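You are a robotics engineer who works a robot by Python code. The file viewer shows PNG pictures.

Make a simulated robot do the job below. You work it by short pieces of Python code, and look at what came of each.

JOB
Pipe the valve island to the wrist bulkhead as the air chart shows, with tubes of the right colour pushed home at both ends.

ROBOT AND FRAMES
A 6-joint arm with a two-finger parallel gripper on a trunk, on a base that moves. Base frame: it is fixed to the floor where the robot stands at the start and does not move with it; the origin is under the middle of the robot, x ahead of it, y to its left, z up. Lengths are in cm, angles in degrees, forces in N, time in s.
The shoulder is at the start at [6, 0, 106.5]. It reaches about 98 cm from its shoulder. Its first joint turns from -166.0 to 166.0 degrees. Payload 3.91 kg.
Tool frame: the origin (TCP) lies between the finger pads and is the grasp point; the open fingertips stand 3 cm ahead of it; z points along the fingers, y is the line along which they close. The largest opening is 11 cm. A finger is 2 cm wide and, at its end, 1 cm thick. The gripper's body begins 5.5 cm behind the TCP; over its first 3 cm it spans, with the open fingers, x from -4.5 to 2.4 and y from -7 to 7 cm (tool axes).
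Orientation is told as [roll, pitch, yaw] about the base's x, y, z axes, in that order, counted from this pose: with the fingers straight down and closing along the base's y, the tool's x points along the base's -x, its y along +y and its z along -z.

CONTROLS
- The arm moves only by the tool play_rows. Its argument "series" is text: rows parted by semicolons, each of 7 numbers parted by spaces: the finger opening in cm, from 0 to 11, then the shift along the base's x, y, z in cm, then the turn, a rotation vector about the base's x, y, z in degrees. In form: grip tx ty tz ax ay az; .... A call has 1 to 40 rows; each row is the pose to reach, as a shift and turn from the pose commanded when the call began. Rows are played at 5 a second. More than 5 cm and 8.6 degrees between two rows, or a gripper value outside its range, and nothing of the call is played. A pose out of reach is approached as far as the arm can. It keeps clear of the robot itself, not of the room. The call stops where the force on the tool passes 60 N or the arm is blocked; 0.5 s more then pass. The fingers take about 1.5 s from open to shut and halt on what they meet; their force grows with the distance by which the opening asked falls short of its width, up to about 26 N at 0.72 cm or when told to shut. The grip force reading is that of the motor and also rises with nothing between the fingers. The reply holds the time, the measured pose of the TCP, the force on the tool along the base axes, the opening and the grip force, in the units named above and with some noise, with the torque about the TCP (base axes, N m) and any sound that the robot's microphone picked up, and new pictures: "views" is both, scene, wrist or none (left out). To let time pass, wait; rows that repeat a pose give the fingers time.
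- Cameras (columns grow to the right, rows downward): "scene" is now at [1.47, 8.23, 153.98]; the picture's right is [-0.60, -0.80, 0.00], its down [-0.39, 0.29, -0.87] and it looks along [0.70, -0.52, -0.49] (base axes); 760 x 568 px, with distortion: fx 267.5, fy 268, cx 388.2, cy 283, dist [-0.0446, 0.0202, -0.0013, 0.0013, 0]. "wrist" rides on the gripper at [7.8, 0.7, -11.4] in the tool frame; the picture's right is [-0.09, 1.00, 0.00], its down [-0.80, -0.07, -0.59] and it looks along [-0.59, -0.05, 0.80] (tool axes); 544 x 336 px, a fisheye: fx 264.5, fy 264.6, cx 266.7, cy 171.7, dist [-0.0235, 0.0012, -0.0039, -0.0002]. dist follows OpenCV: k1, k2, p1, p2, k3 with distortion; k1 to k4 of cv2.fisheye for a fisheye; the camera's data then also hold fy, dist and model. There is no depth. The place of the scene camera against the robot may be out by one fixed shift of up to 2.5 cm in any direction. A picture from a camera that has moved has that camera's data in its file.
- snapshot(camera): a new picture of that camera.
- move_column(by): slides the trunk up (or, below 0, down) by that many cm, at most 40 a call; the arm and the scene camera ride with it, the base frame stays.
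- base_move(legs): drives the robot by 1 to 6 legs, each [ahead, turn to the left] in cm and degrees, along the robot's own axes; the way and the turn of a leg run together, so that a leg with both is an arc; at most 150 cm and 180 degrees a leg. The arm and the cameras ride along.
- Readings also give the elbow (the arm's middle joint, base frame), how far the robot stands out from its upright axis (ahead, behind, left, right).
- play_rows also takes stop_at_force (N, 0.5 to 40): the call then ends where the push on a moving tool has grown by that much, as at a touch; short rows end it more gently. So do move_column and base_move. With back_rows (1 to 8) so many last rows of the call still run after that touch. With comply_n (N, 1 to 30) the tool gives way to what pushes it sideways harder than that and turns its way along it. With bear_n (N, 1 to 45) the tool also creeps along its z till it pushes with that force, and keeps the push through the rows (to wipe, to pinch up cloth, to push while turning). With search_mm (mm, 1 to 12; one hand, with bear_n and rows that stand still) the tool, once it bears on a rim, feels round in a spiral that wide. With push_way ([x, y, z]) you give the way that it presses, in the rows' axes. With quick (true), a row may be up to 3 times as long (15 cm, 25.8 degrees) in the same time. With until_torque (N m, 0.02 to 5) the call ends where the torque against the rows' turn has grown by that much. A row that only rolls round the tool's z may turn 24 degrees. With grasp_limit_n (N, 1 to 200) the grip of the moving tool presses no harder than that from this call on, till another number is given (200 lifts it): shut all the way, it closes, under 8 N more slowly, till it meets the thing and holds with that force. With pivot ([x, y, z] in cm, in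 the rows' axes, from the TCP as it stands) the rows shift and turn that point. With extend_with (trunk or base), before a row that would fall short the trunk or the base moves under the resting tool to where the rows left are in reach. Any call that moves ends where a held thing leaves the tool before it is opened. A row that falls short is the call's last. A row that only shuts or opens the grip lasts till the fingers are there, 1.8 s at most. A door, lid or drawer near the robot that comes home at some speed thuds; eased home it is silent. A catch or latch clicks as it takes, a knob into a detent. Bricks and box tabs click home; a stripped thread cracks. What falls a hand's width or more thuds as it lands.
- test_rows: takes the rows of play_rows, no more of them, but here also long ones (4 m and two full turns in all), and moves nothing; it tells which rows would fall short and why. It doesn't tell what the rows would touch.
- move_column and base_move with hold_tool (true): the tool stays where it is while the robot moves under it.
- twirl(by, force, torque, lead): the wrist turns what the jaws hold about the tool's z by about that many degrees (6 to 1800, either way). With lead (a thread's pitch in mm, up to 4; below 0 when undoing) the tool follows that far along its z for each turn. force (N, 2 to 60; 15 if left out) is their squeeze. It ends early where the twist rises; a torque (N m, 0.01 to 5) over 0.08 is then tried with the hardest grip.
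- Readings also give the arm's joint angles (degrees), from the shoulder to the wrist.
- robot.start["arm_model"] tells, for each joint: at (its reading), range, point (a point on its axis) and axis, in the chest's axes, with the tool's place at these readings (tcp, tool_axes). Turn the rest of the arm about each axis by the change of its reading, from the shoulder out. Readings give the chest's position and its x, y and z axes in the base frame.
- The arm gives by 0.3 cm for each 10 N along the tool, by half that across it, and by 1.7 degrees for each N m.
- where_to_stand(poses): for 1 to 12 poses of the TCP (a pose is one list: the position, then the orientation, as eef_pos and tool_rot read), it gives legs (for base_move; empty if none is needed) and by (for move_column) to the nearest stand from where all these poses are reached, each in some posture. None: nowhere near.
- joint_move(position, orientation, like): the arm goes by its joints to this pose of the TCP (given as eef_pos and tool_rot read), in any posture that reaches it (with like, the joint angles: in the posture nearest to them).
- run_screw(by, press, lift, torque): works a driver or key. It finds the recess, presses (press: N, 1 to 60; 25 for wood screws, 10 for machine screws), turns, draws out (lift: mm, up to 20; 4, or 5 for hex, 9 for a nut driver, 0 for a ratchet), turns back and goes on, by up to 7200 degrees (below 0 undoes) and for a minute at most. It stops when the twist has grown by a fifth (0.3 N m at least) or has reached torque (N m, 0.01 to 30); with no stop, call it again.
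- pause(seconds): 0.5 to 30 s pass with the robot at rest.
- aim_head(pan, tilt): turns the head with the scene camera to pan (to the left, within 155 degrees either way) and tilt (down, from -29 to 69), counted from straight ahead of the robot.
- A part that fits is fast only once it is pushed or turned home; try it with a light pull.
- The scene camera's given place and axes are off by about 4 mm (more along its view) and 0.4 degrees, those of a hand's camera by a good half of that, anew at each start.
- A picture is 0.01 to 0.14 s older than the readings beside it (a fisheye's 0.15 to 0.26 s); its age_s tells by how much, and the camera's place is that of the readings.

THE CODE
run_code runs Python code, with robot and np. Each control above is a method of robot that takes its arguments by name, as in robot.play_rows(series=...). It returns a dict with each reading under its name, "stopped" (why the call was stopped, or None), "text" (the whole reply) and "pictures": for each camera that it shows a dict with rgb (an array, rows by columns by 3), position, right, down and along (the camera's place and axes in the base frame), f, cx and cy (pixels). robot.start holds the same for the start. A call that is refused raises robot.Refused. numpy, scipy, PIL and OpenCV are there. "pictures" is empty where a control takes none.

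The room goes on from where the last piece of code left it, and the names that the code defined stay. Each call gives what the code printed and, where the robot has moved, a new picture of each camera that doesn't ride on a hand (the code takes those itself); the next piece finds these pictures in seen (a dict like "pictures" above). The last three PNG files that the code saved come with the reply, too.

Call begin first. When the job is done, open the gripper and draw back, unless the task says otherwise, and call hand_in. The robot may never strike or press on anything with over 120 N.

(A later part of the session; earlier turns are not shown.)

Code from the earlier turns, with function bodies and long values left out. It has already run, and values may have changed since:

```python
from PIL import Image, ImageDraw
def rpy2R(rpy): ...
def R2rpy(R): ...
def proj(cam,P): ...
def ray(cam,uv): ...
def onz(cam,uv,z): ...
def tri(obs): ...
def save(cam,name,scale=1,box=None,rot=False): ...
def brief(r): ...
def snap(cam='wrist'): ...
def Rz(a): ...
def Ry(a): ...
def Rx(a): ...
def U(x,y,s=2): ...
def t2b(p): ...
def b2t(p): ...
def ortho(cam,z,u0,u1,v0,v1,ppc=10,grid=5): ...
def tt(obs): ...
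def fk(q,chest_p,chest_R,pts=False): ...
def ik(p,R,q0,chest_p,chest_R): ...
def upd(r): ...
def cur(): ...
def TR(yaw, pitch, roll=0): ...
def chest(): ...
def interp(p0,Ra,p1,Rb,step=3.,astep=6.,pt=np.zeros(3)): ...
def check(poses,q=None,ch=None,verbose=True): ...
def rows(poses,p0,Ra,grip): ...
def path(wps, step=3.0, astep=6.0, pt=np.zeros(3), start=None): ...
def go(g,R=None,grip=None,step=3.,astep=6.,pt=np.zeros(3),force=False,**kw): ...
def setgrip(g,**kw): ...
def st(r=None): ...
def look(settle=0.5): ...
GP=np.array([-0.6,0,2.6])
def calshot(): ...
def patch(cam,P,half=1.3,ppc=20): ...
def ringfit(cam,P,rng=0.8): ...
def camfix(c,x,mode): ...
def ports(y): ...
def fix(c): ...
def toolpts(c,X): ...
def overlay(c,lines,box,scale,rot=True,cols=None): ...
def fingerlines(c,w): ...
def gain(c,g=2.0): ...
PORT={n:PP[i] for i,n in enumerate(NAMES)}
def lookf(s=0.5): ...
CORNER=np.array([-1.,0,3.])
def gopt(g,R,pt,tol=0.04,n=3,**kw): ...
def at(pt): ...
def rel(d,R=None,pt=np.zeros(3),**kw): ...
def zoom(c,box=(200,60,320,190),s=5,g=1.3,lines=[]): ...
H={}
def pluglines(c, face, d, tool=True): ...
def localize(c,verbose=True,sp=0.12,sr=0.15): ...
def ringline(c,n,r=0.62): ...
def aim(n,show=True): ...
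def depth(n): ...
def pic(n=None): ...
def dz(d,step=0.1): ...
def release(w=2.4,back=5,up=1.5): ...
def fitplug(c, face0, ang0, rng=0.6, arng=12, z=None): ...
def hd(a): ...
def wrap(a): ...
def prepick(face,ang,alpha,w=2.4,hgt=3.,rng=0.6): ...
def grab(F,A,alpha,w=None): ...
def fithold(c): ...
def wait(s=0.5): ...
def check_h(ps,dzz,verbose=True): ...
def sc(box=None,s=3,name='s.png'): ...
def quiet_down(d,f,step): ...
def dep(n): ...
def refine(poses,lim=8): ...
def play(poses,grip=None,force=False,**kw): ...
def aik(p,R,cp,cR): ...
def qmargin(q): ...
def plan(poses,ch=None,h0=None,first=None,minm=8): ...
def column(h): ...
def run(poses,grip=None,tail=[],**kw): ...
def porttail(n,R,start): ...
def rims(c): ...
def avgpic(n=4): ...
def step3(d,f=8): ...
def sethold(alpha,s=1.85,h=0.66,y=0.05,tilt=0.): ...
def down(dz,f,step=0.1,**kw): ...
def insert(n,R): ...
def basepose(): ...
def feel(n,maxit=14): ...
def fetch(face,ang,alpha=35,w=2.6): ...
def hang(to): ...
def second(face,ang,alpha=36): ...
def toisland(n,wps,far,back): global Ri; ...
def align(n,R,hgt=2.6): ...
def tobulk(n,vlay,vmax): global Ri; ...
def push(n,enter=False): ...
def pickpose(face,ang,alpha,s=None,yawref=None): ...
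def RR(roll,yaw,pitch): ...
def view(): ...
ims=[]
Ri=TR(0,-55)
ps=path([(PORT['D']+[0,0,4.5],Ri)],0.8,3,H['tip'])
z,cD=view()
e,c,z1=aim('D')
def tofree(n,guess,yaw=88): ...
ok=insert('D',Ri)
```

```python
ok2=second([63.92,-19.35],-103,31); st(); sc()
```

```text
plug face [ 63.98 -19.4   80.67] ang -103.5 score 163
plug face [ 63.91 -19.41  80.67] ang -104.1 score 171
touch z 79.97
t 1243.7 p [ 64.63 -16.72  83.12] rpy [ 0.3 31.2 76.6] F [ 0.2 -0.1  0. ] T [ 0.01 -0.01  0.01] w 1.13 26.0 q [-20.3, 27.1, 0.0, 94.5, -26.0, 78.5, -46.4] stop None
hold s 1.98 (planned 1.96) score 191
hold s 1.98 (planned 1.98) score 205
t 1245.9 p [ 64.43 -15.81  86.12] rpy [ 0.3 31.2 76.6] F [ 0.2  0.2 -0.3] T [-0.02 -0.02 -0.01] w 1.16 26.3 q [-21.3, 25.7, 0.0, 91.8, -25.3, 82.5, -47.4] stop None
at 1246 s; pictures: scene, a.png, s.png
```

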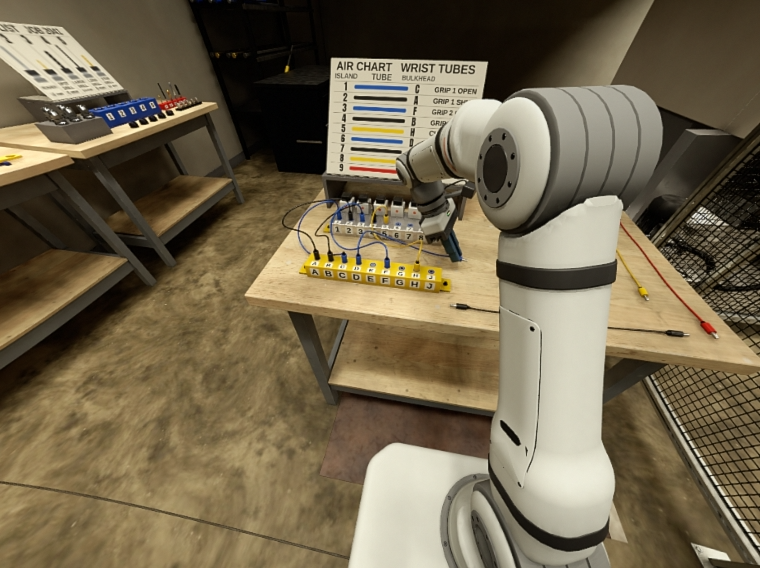

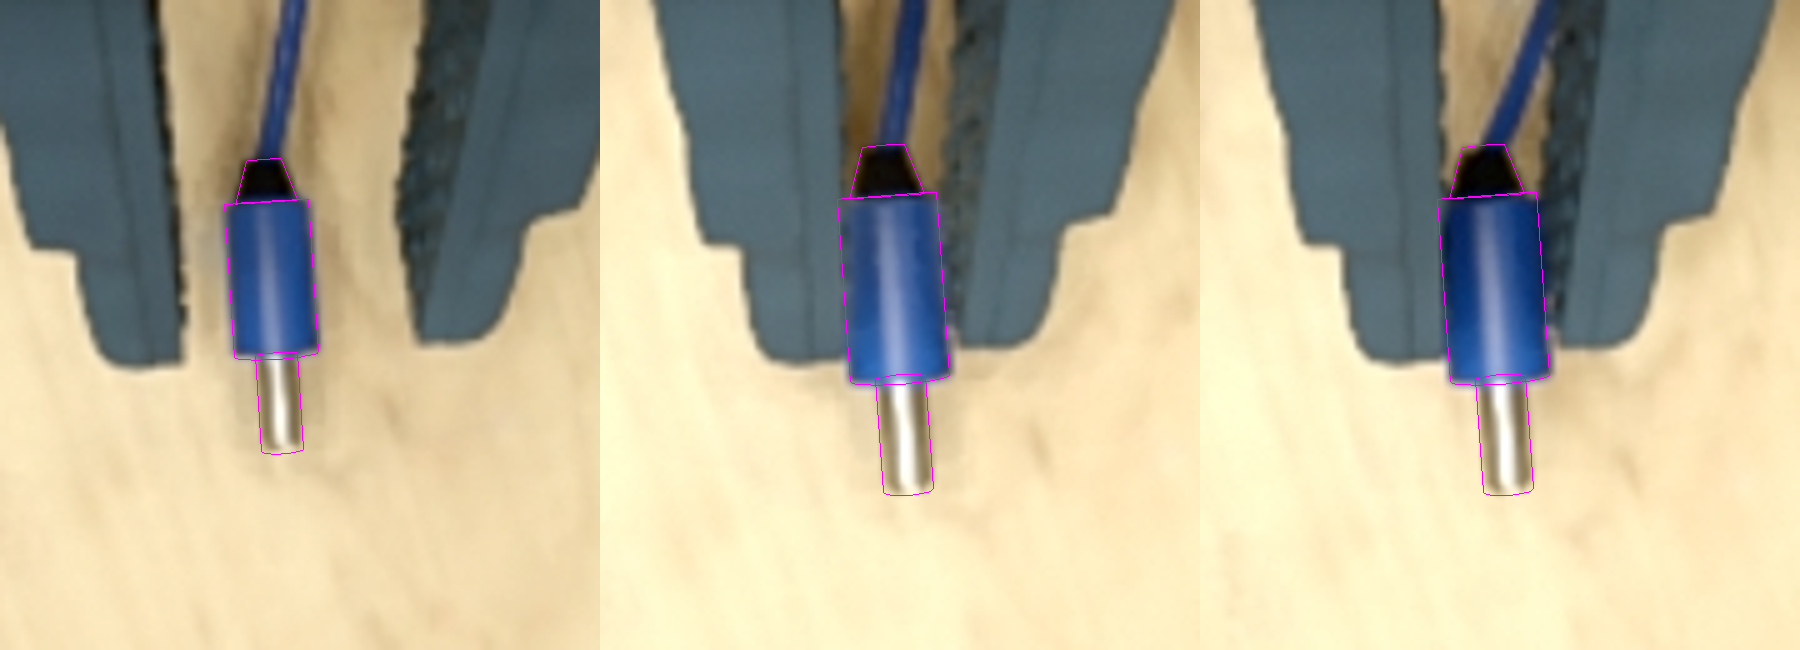

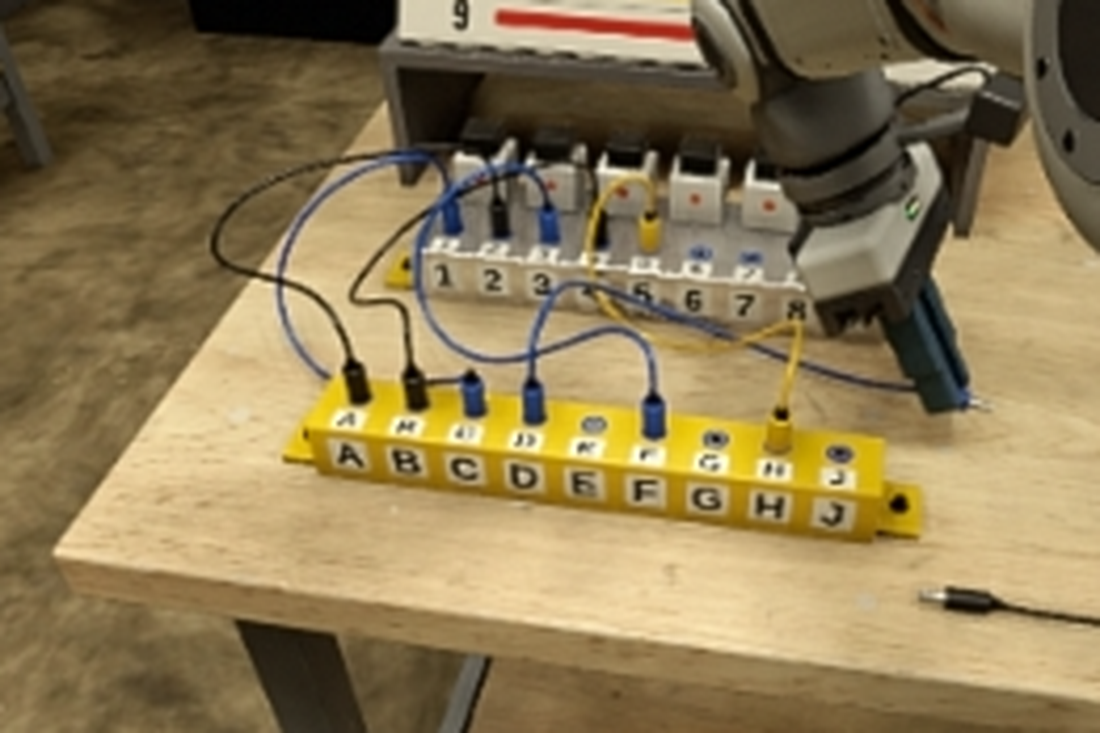

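```python
def straighten(nb,target):
    top=PORT[nb]+[0,0,4.0]; d=np.array(target,float)-top; L=np.linalg.norm(d); d/=L
    R=TR(wrap(np.degrees(np.arctan2(d[1],d[0]))+180),H['alpha']+np.degrees(np.arcsin(d[2])))
    p=at(H['tip'])
    run(path([(p+[0.5,-3,6],None),(top+d*38,R)],1.2,4,H['tip']))
    run(path([(top+d*45,R)],0.3,4,H['tip']),stop_at_force=1.5); st(); print('length',np.linalg.norm(at(H['tip'])-top))
def stages(wps,far):
    zs=[]; c=lookf(); zs.append(zoom(c,(190,60,350,200),2.2,1.2))
    for g,R in wps:
        run(path([(g,R)],1.5,4,H['tip'])); c=lookf(); zs.append(zoom(c,(190,60,350,200),2.2,1.2))
    run(path([far],0.4,3,H['tip']),stop_at_force=1.5); c=lookf(); zs.append(zoom(c,(190,60,350,200),2.2,1.2)); st()
    while len(zs)%3: zs.append(zs[-1]*0)
    Image.fromarray(np.vstack([np.hstack(zs[i:i+3]) for i in range(0,len(zs),3)])).save('a.png'); sc()
straighten('D',[70,-30,104])
stages([([67,-21,99],TR(90,10)),([68,-10,99],TR(95,-35)),([70,6,101],TR(95,-52)),([71,24,100],TR(92,-52))],([71,32,96],TR(90,-52)))
```

```text
plan [83] cost 0.0 margin 26
plan [83] cost 0.0 margin 32
STOPPED: stopped in row 20: the force on the tool changed by as much as was asked; the commanded pose now lies on the row's line, as far along as the tool got
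t 1254.5 p [ 69.11 -27.38 105.5 ] rpy [ -0.3  53.6 108.5] F [-1.1  0.9 -0.6] T [ 0.06 -0.01 -0.02] w 1.16 25.6 q [-15.9, 13.8, 0.0, 87.1, -54.5, 81.1, -82.8] stop stopped in row 20: the force on the tool changed by as much as was asked; the commanded pose now lies on the row's line, as far along as the tool got
  >> joints allow a turn about the tool's z of: [250.0, -90.0]
  >> stopped in row 20: the force on the tool changed by as much as was asked; the commanded pose now lies on the row's line, as far along as the tool got
length 43.10837051384943
plan [83] cost 0.0 margin 24
plan [83] cost 0.0 margin 24
plan [83] cost 0.0 margin 29
plan [83] cost 0.0 margin 29
plan [83] cost 0.0 margin 21
t 1273.5 p [ 71.02  29.97 100.36] rpy [  0.3 -52.1  89.8] F [-0.2  0.4 -0.2] T [-0.    0.03  0.02] w 1.16 25.7 q [-35.3, 45.5, 0.0, 43.1, 46.0, 64.0, -65.4] stop None
at 1273 s; pictures: scene, a.png, s.png
```

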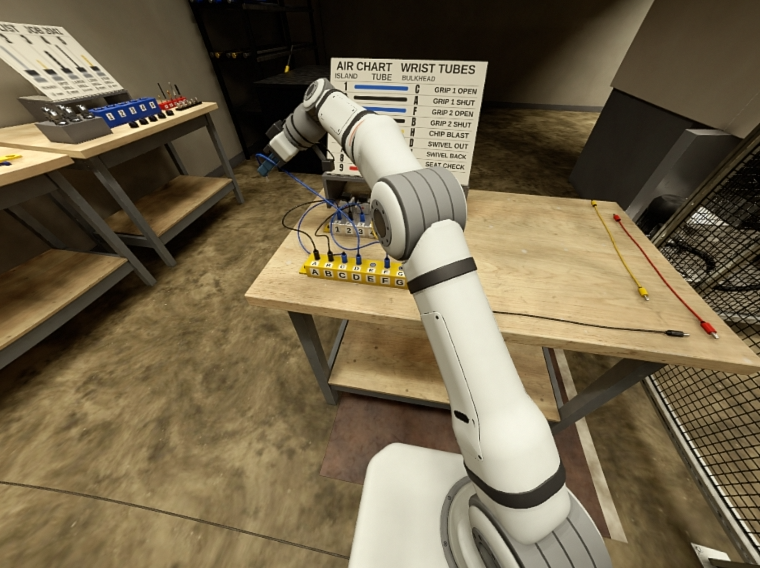

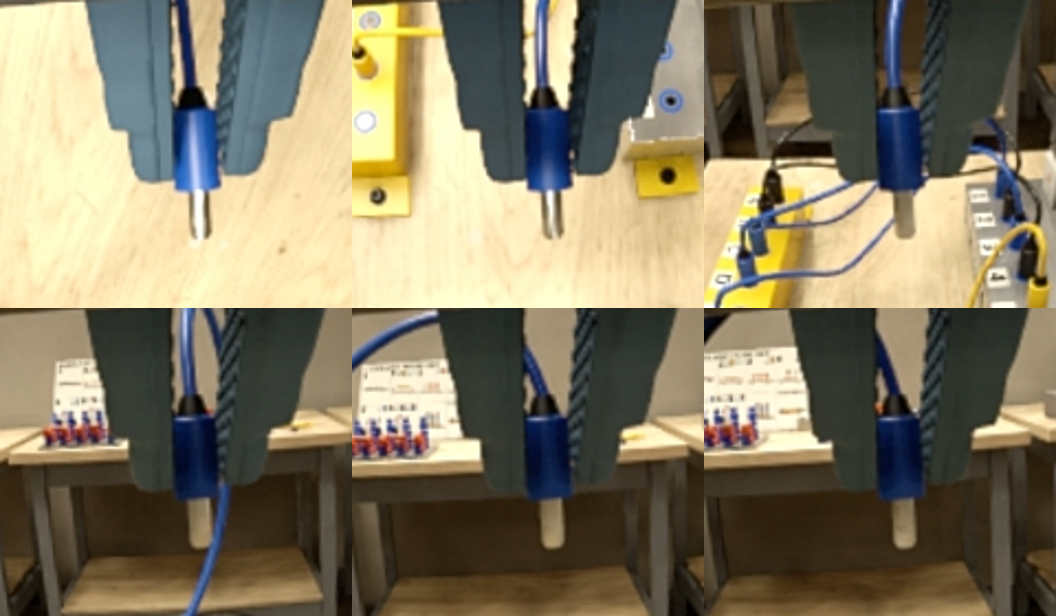

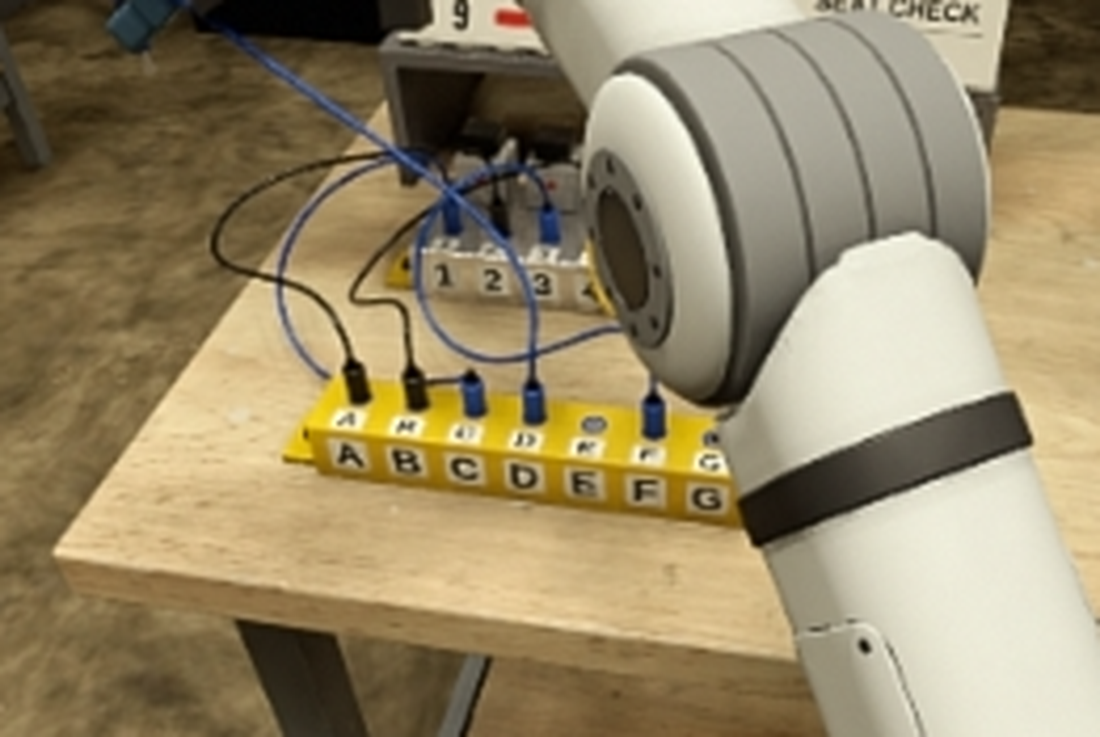

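```python
def over(n,back,yaw=62):
    global Ri
    Ri=TR(yaw,-(90-H['alpha']-H['tilt']))
    ps=path([(back,TR(82,-54)),(PORT[n]+[0,1,13],TR(yaw+6,-55)),(PORT[n]+[0,0,4.5],Ri)],1.5,4,H['tip'])
    run(ps,tail=porttail(n,Ri,ps[-1])); wait(1); st()
    e,c,z1=aim(n); save(c,'b.png',2,rot=True); sc()
    c=avgpic(3); Image.fromarray(np.hstack([zoom(c,(243,88,278,168),10,1.6),zoom(c,(243,88,278,168),10,1.6,rims(c))])).save('a.png')
over('6',[73,16,102])
```

```text
plan [83] cost 0.0 margin 24
t 1280.8 p [74.53 -3.03 92.55] rpy [  0.  -58.7  61.6] F [-0.  -0.  -0.1] T [-0.02  0.02  0.03] w 1.16 25.7 q [-7.9, 20.6, 0.0, 100.4, 74.9, 45.6, -104.3] stop None
rings 6 corr [ 0.06  0.01  0.09  0.   -0.01  0.  ] rms px 0.03
tip - port [0.06 0.11 4.48] axis [-0.002 -0.005 -1.   ]
at 1282 s; pictures: scene, b.png, s.png, a.png
```

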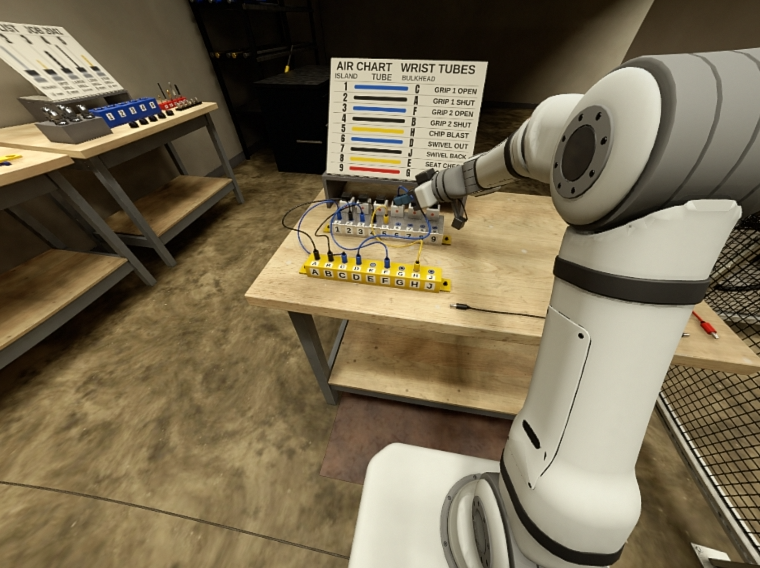

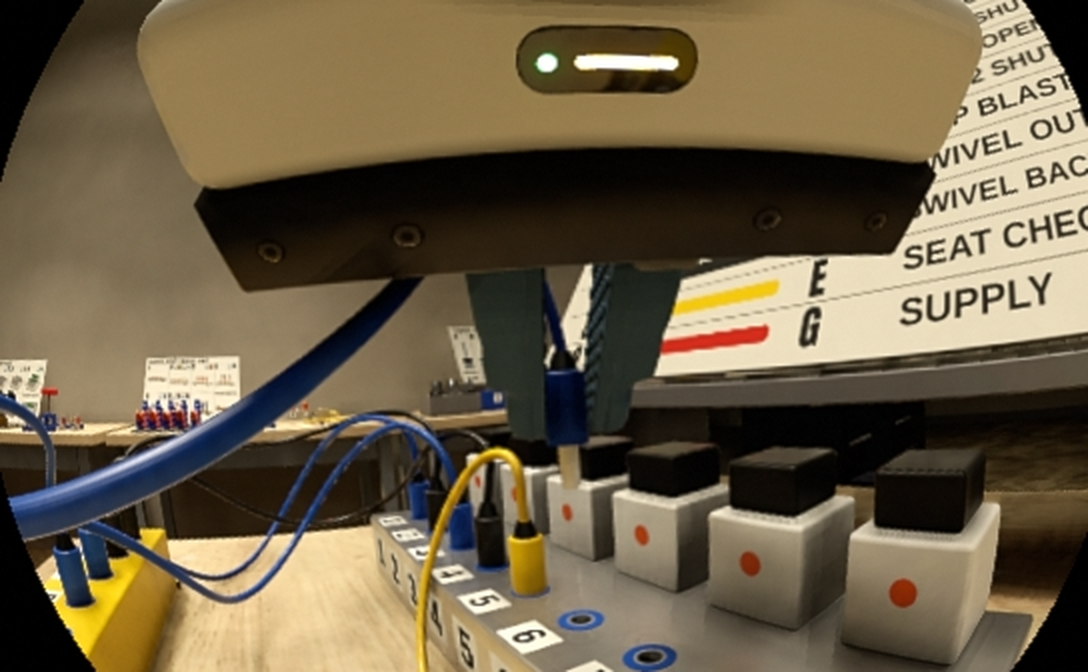

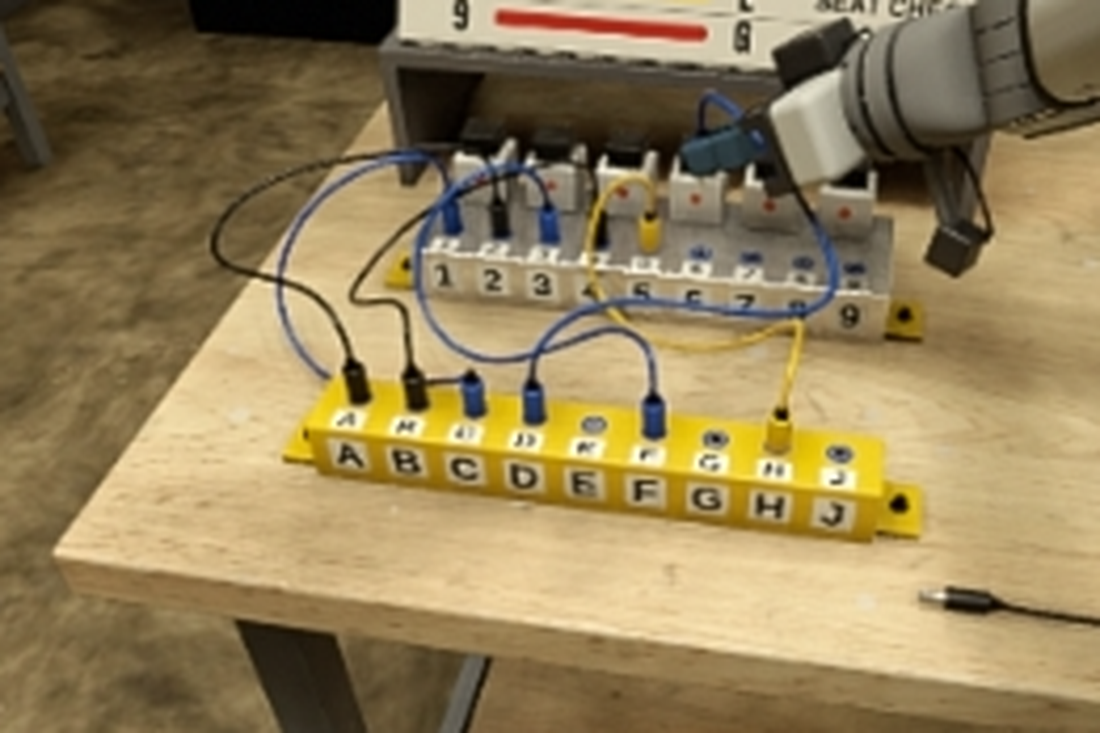

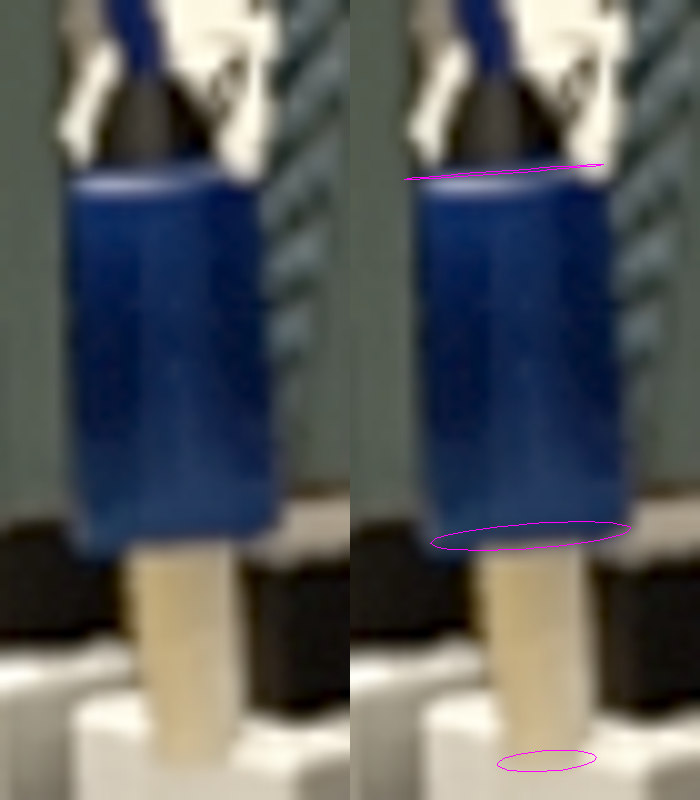

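```python
zs=[]
def shot():
    c=lookf(); s=snap('scene'); uv=proj(s,t2b([70,5,96]))[0].astype(int)
    a=np.array(Image.fromarray(s['rgb']).crop((uv[0]-90,uv[1]-75,uv[0]+90,uv[1]+75)).resize((540,450),Image.LANCZOS))
    b=np.array(Image.fromarray(c['rgb']).crop((150,0,420,225)).resize((540,450),Image.LANCZOS).rotate(180)); zs.append(np.vstack([a,b]))
run(path([([75,-1,98],TR(62,-45)),([74,-4,108],TR(70,10)),([74,-8,110],TR(80,25))],1.2,4,H['tip'])); shot()
run(path([([76,-2,107],TR(100,-25)),([80,8,106],TR(108,-45))],1.2,4,H['tip'])); shot()
run(path([([80,18,102],TR(108,-52))],0.8,4,H['tip']),stop_at_force=1.5); shot()
Image.fromarray(np.hstack(zs)).save('a.png')
```

```text
plan [83, 110] cost 3.8 margin 22
plan [109] cost 0.0 margin 23
plan [109] cost 0.5 margin 15
at 1304 s; pictures: scene, a.png
```

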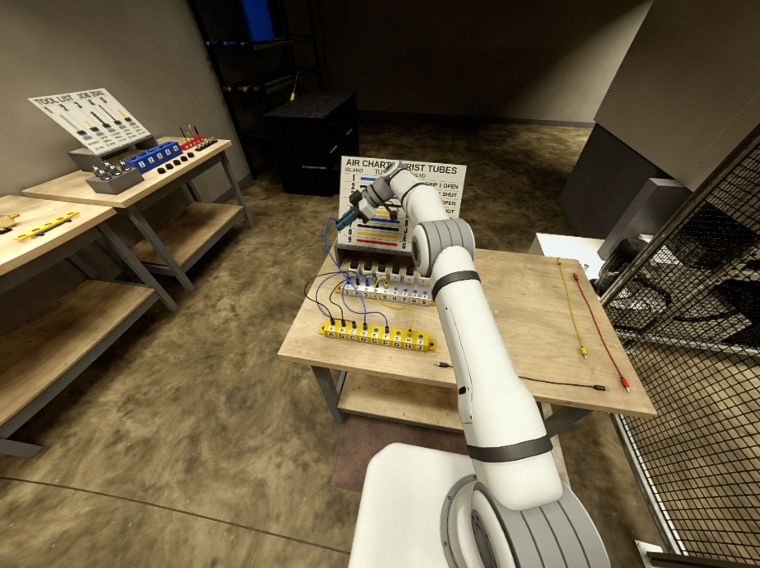

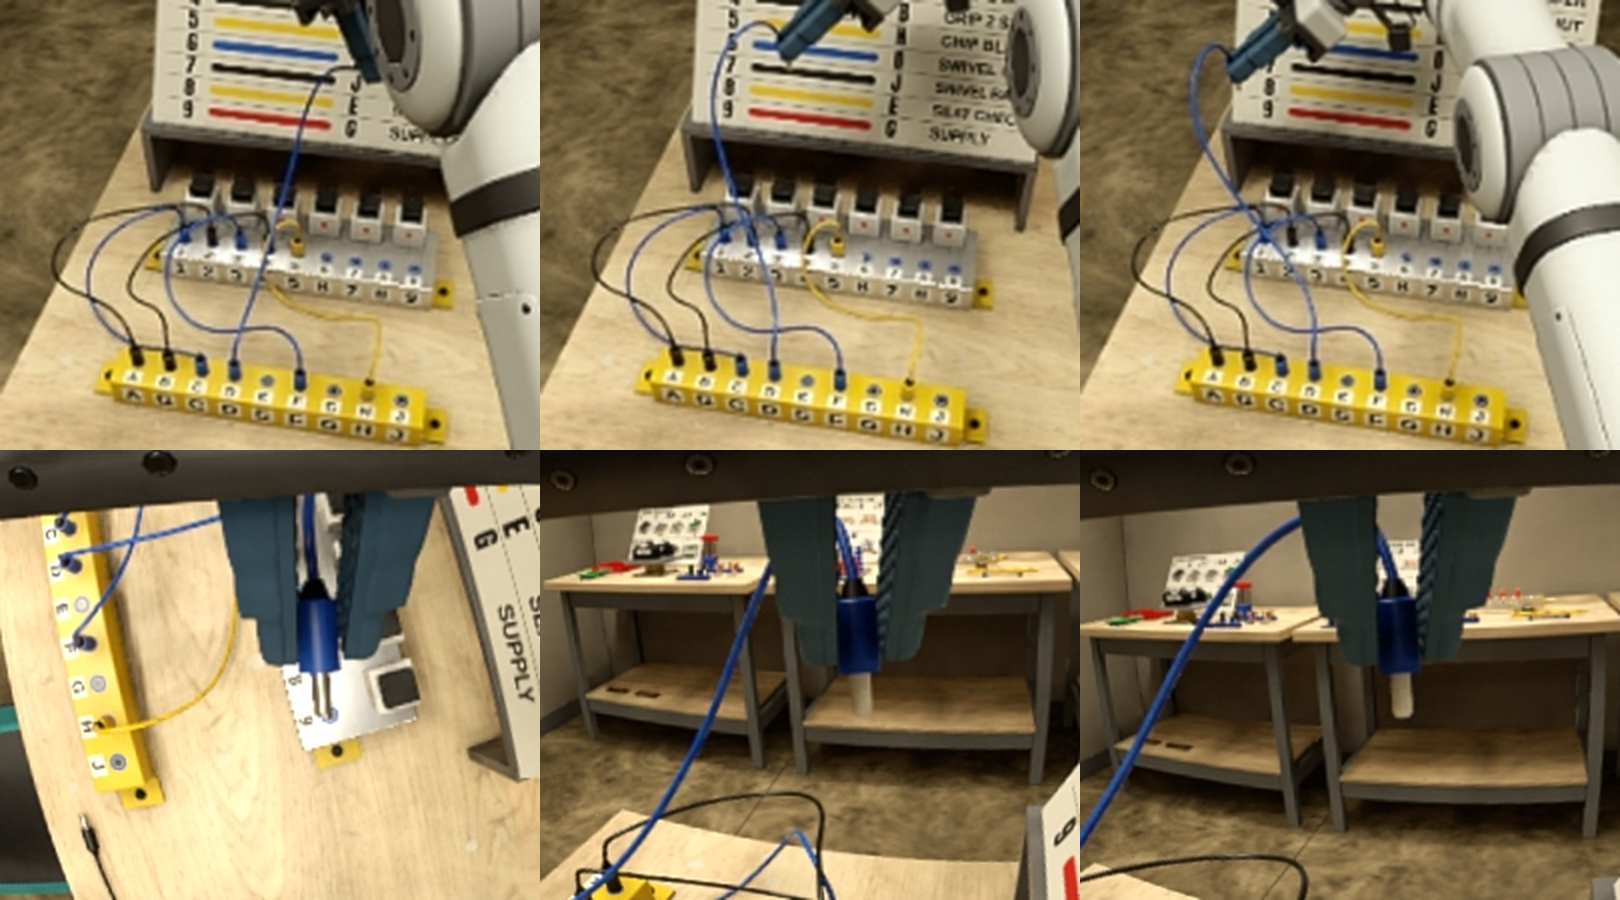

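```python
over('6',[77,9,101])
```

```text
plan [109] cost 0.4 margin 15
t 1310.1 p [74.58 -3.27 92.76] rpy [ -0.3 -58.8  62.4] F [ 0.  -0.3 -0.3] T [0.05 0.02 0.03] w 1.16 26.1 q [-7.7, 45.4, 0.0, 107.6, 106.7, 46.6, -149.7] stop None
rings 6 corr [-0.04  0.06  0.06  0.01  0.01 -0.  ] rms px 0.03
tip - port [-0.01 -0.06  4.65] axis [ 0.001 -0.004 -1.   ]
at 1311 s; pictures: scene, b.png, s.png, a.png
```

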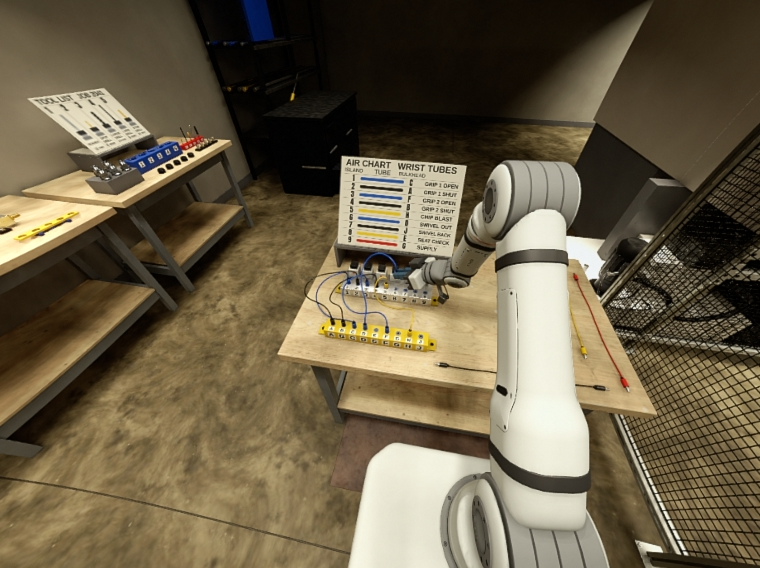

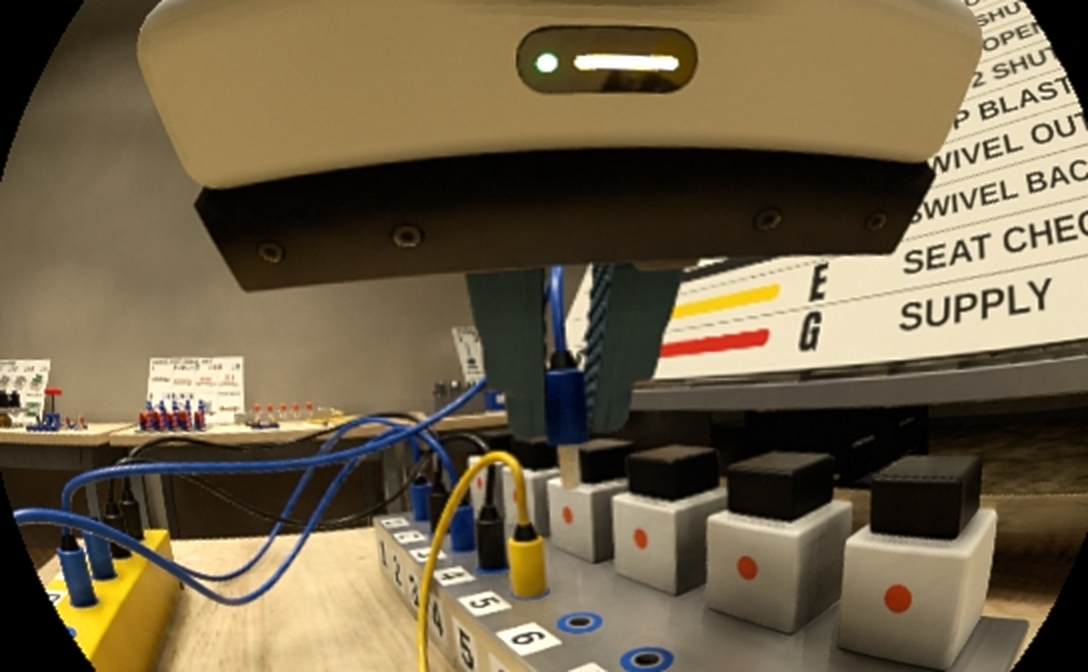

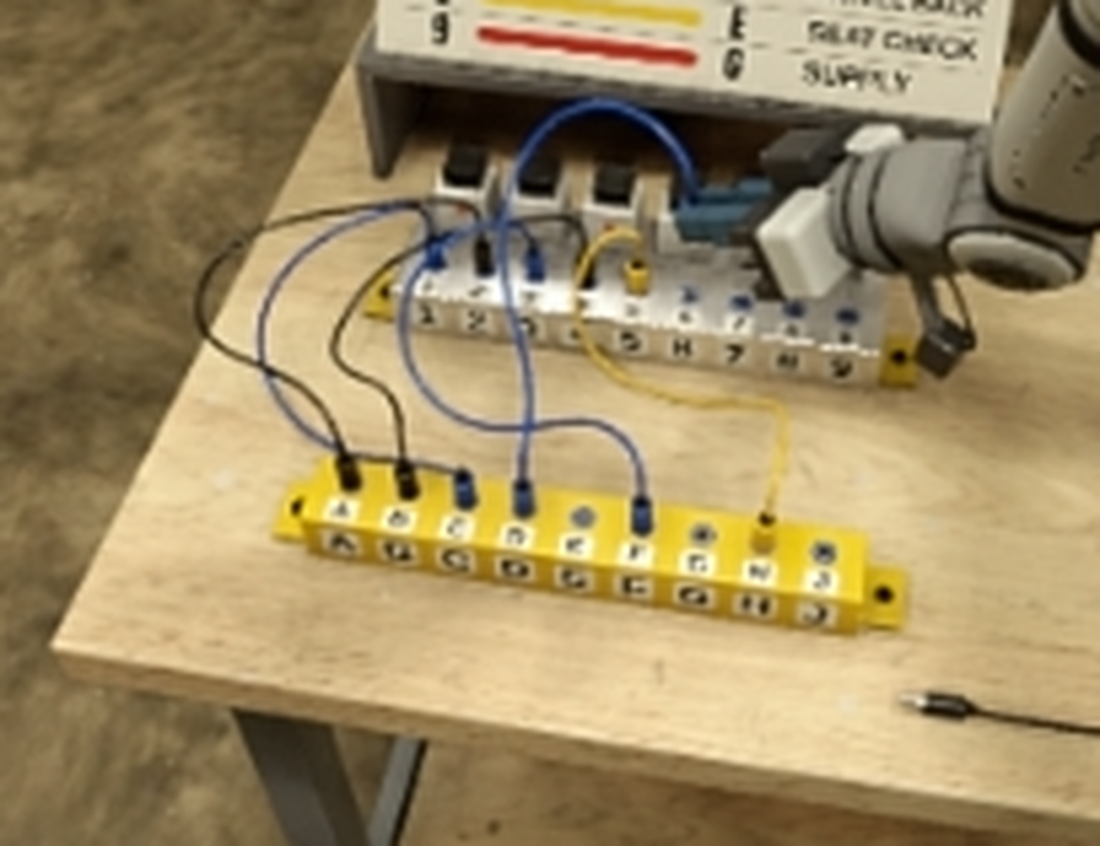

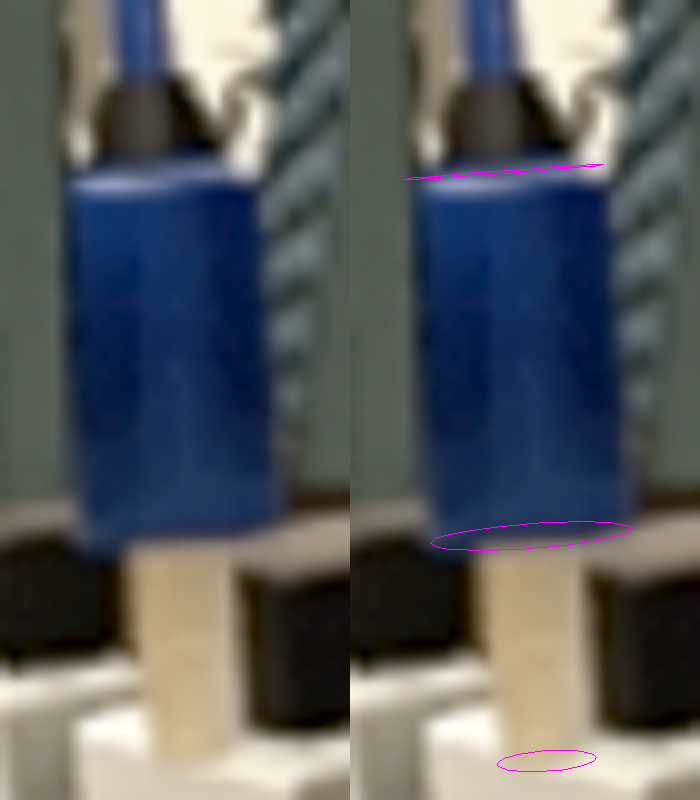

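```python
column(88)
ok=insert('6',Ri)
def leave():
    release(2.2,3,4); p=at(GP)
    run(path([([p[0]-2,p[1]-4,102],TR(50,-40)),([58,-4,107],TR(0,-10))],2.5,6,GP),grip=10)
    c=lookf(); save(c,'c.png',2,rot=True); return c
if ok: ov=leave()
```

```text
rings 6 corr [-0.01 -0.01 -0.02 -0.    0.    0.  ] rms px 0.01
tip - port [-0.01 -0.11  4.73] axis [ 0.002 -0.005 -1.   ]
rings 678 corr [ 0.02 -0.01  0.07 -0.06 -0.    0.05] rms px 0.09
err [0.02 0.05 2.62]
above port [-0.02 -0.02  0.32] [ 0.2 -0.1 -0.2]
touch False [] [ 0.9 -2.3  2.7] [ 0.   -0.03 -0.38]
 feel False [] [0.2 0.  4.8] [ 0.05 -0.11 -0.43]
 feel False [] [0.4 0.1 3.2] [-0.02 -0.13 -0.81]
push False [] [0.6 0.2 5.4] [ 0.08 -0.08 -0.83]
push False [] [0.3 0.8 9.2] [-0.01 -0.12 -0.81]
push False [] [ 0.3 -1.1 13.2] [-0.   -0.19 -0.93]
push False ['heard: snap'] [-0.2  0.3  9.9] [-0.09 -0.03 -1.37]
seat False [] [ 0.6  0.8 13.6] [-0.09 -0.02 -1.4 ]
pull [-1.8 -1.2 -5.8] moved 0.02
seated
t 1348.3 p [73.01 -5.93 90.61] rpy [  0.3 -59.   61.6] F [0.6 0.3 0.1] T [-0.    0.01  0.02] w 2.16 0.2 q [-4.8, 23.7, 0.0, 108.5, 84.5, 46.3, -120.5] stop None
  >> joints allow a turn about the tool's z of: [290.0, -50.0]
plan [88] cost 0.0 margin 37
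at 1355 s; pictures: scene, a.png, b.png, c.png
```

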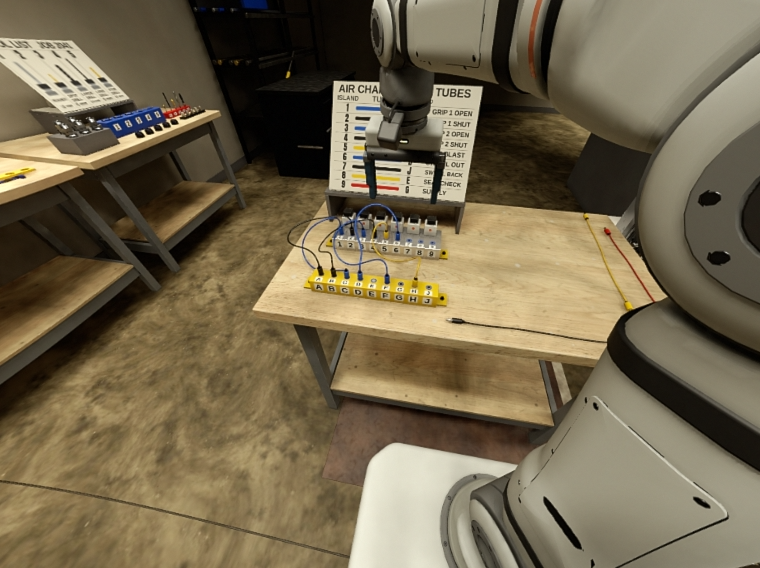

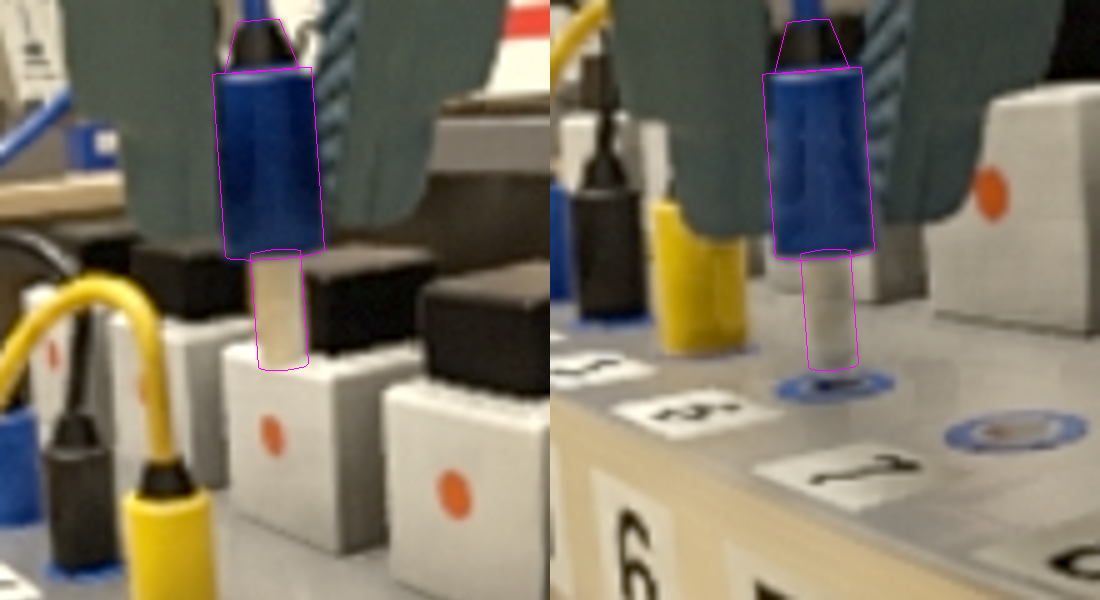

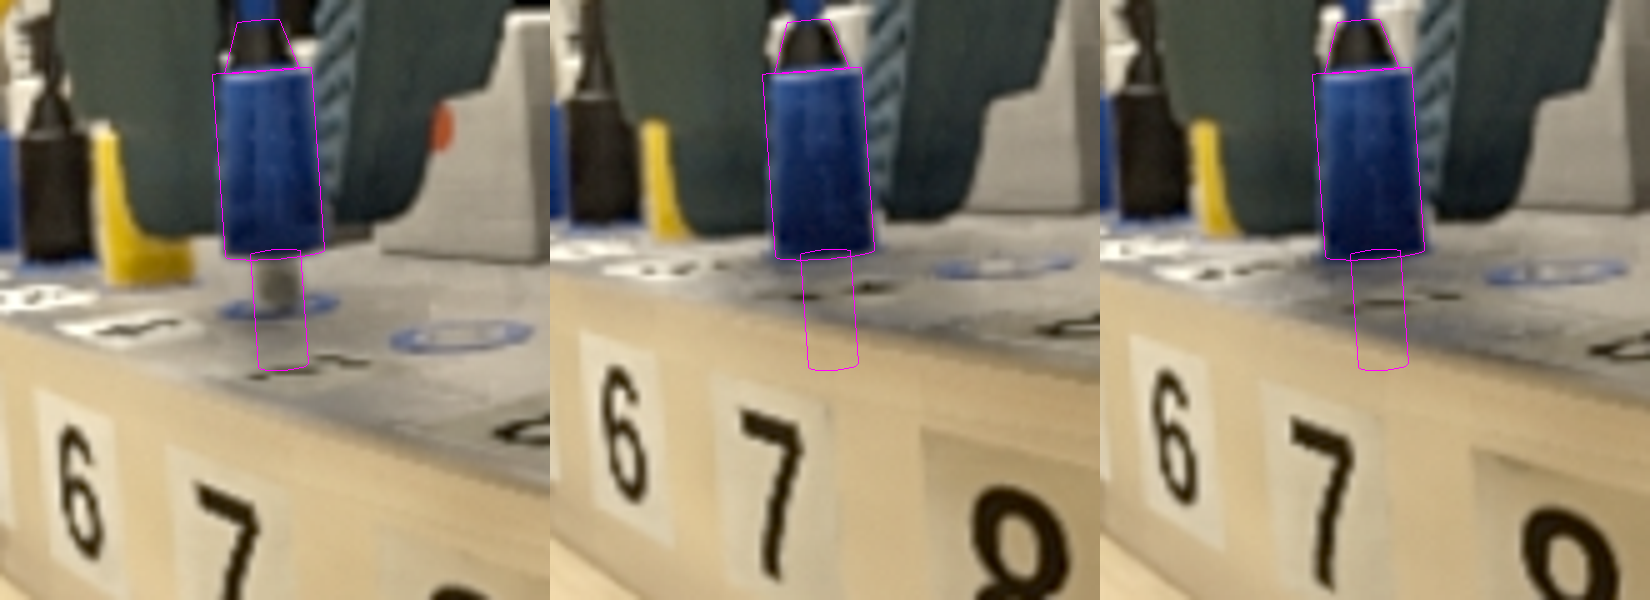

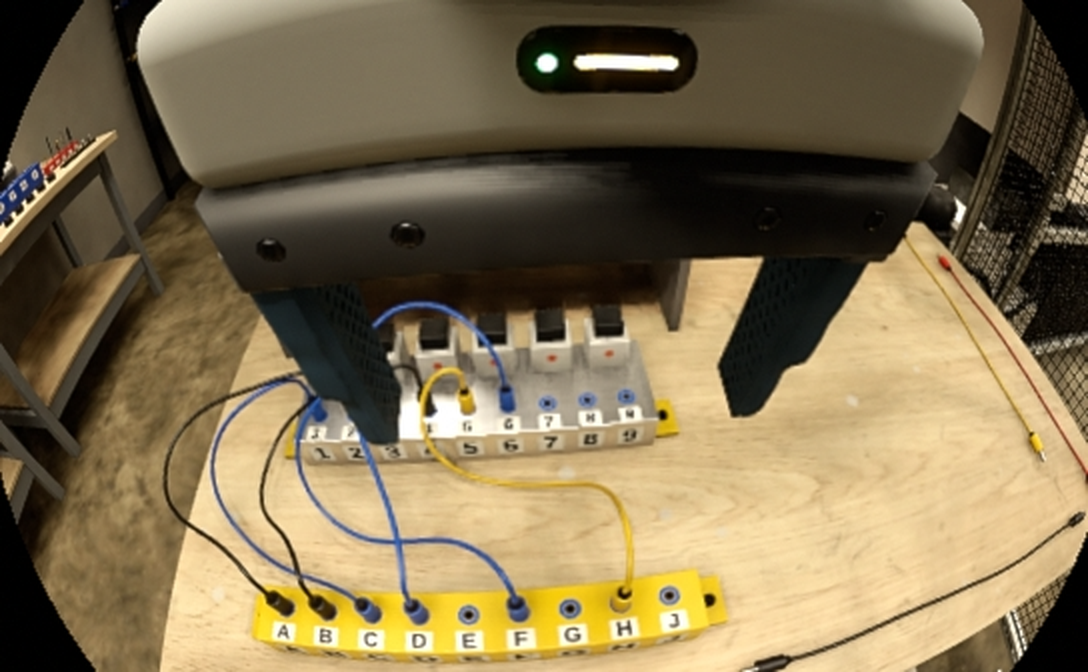

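```python
import inspect
print(st())
sc()
```

```text
t 1355.1 p [ 57.11  -3.97 109.53] rpy [  0.1 -10.   -0.2] F [ 0.1 -0.3 -0.5] T [-0.   -0.02  0.01] w 10.0 0.0 q [-29.5, 3.9, 0.0, 88.9, -5.0, 78.5, 30.3] stop None
None
at 1355 s; pictures: s.png
```

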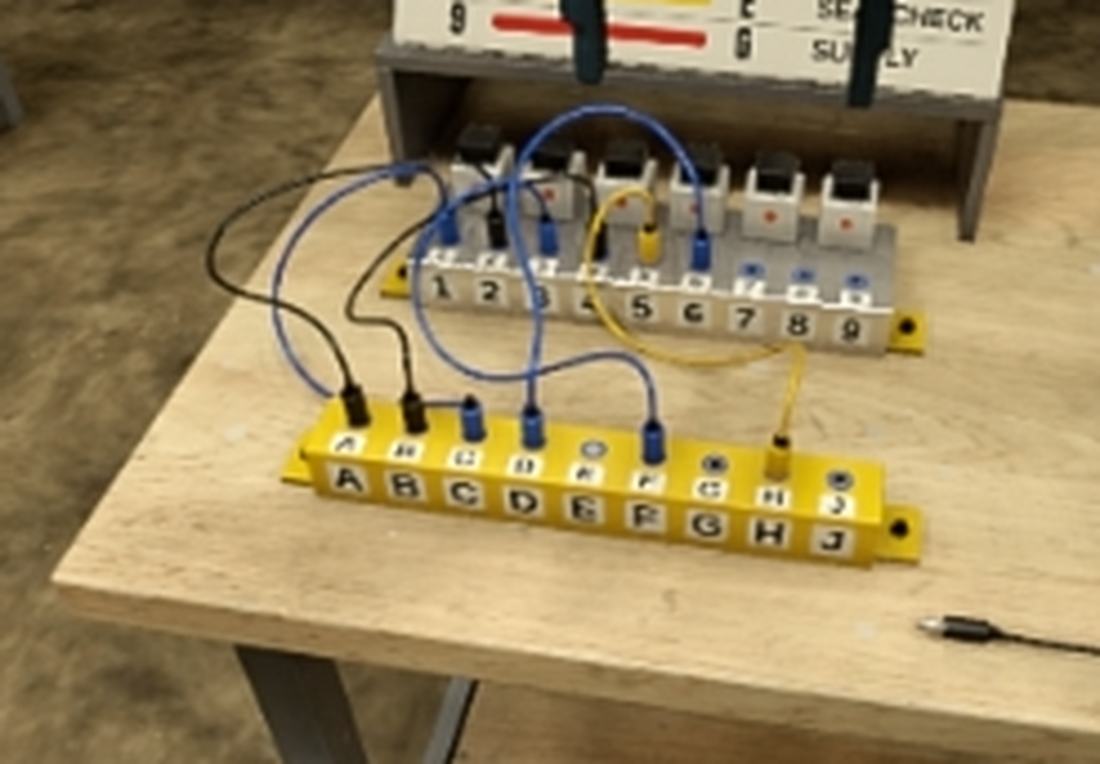

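```python
c=lookf(); save(c,'c.png',2,rot=True)
r=robot.snapshot(camera='scene'); im=r['pictures']['scene']['rgb']; Image.fromarray(im).resize((1520,1136),Image.LANCZOS).save('s.png')
```

```text
at 1356 s; pictures: scene, c.png, s.png
```

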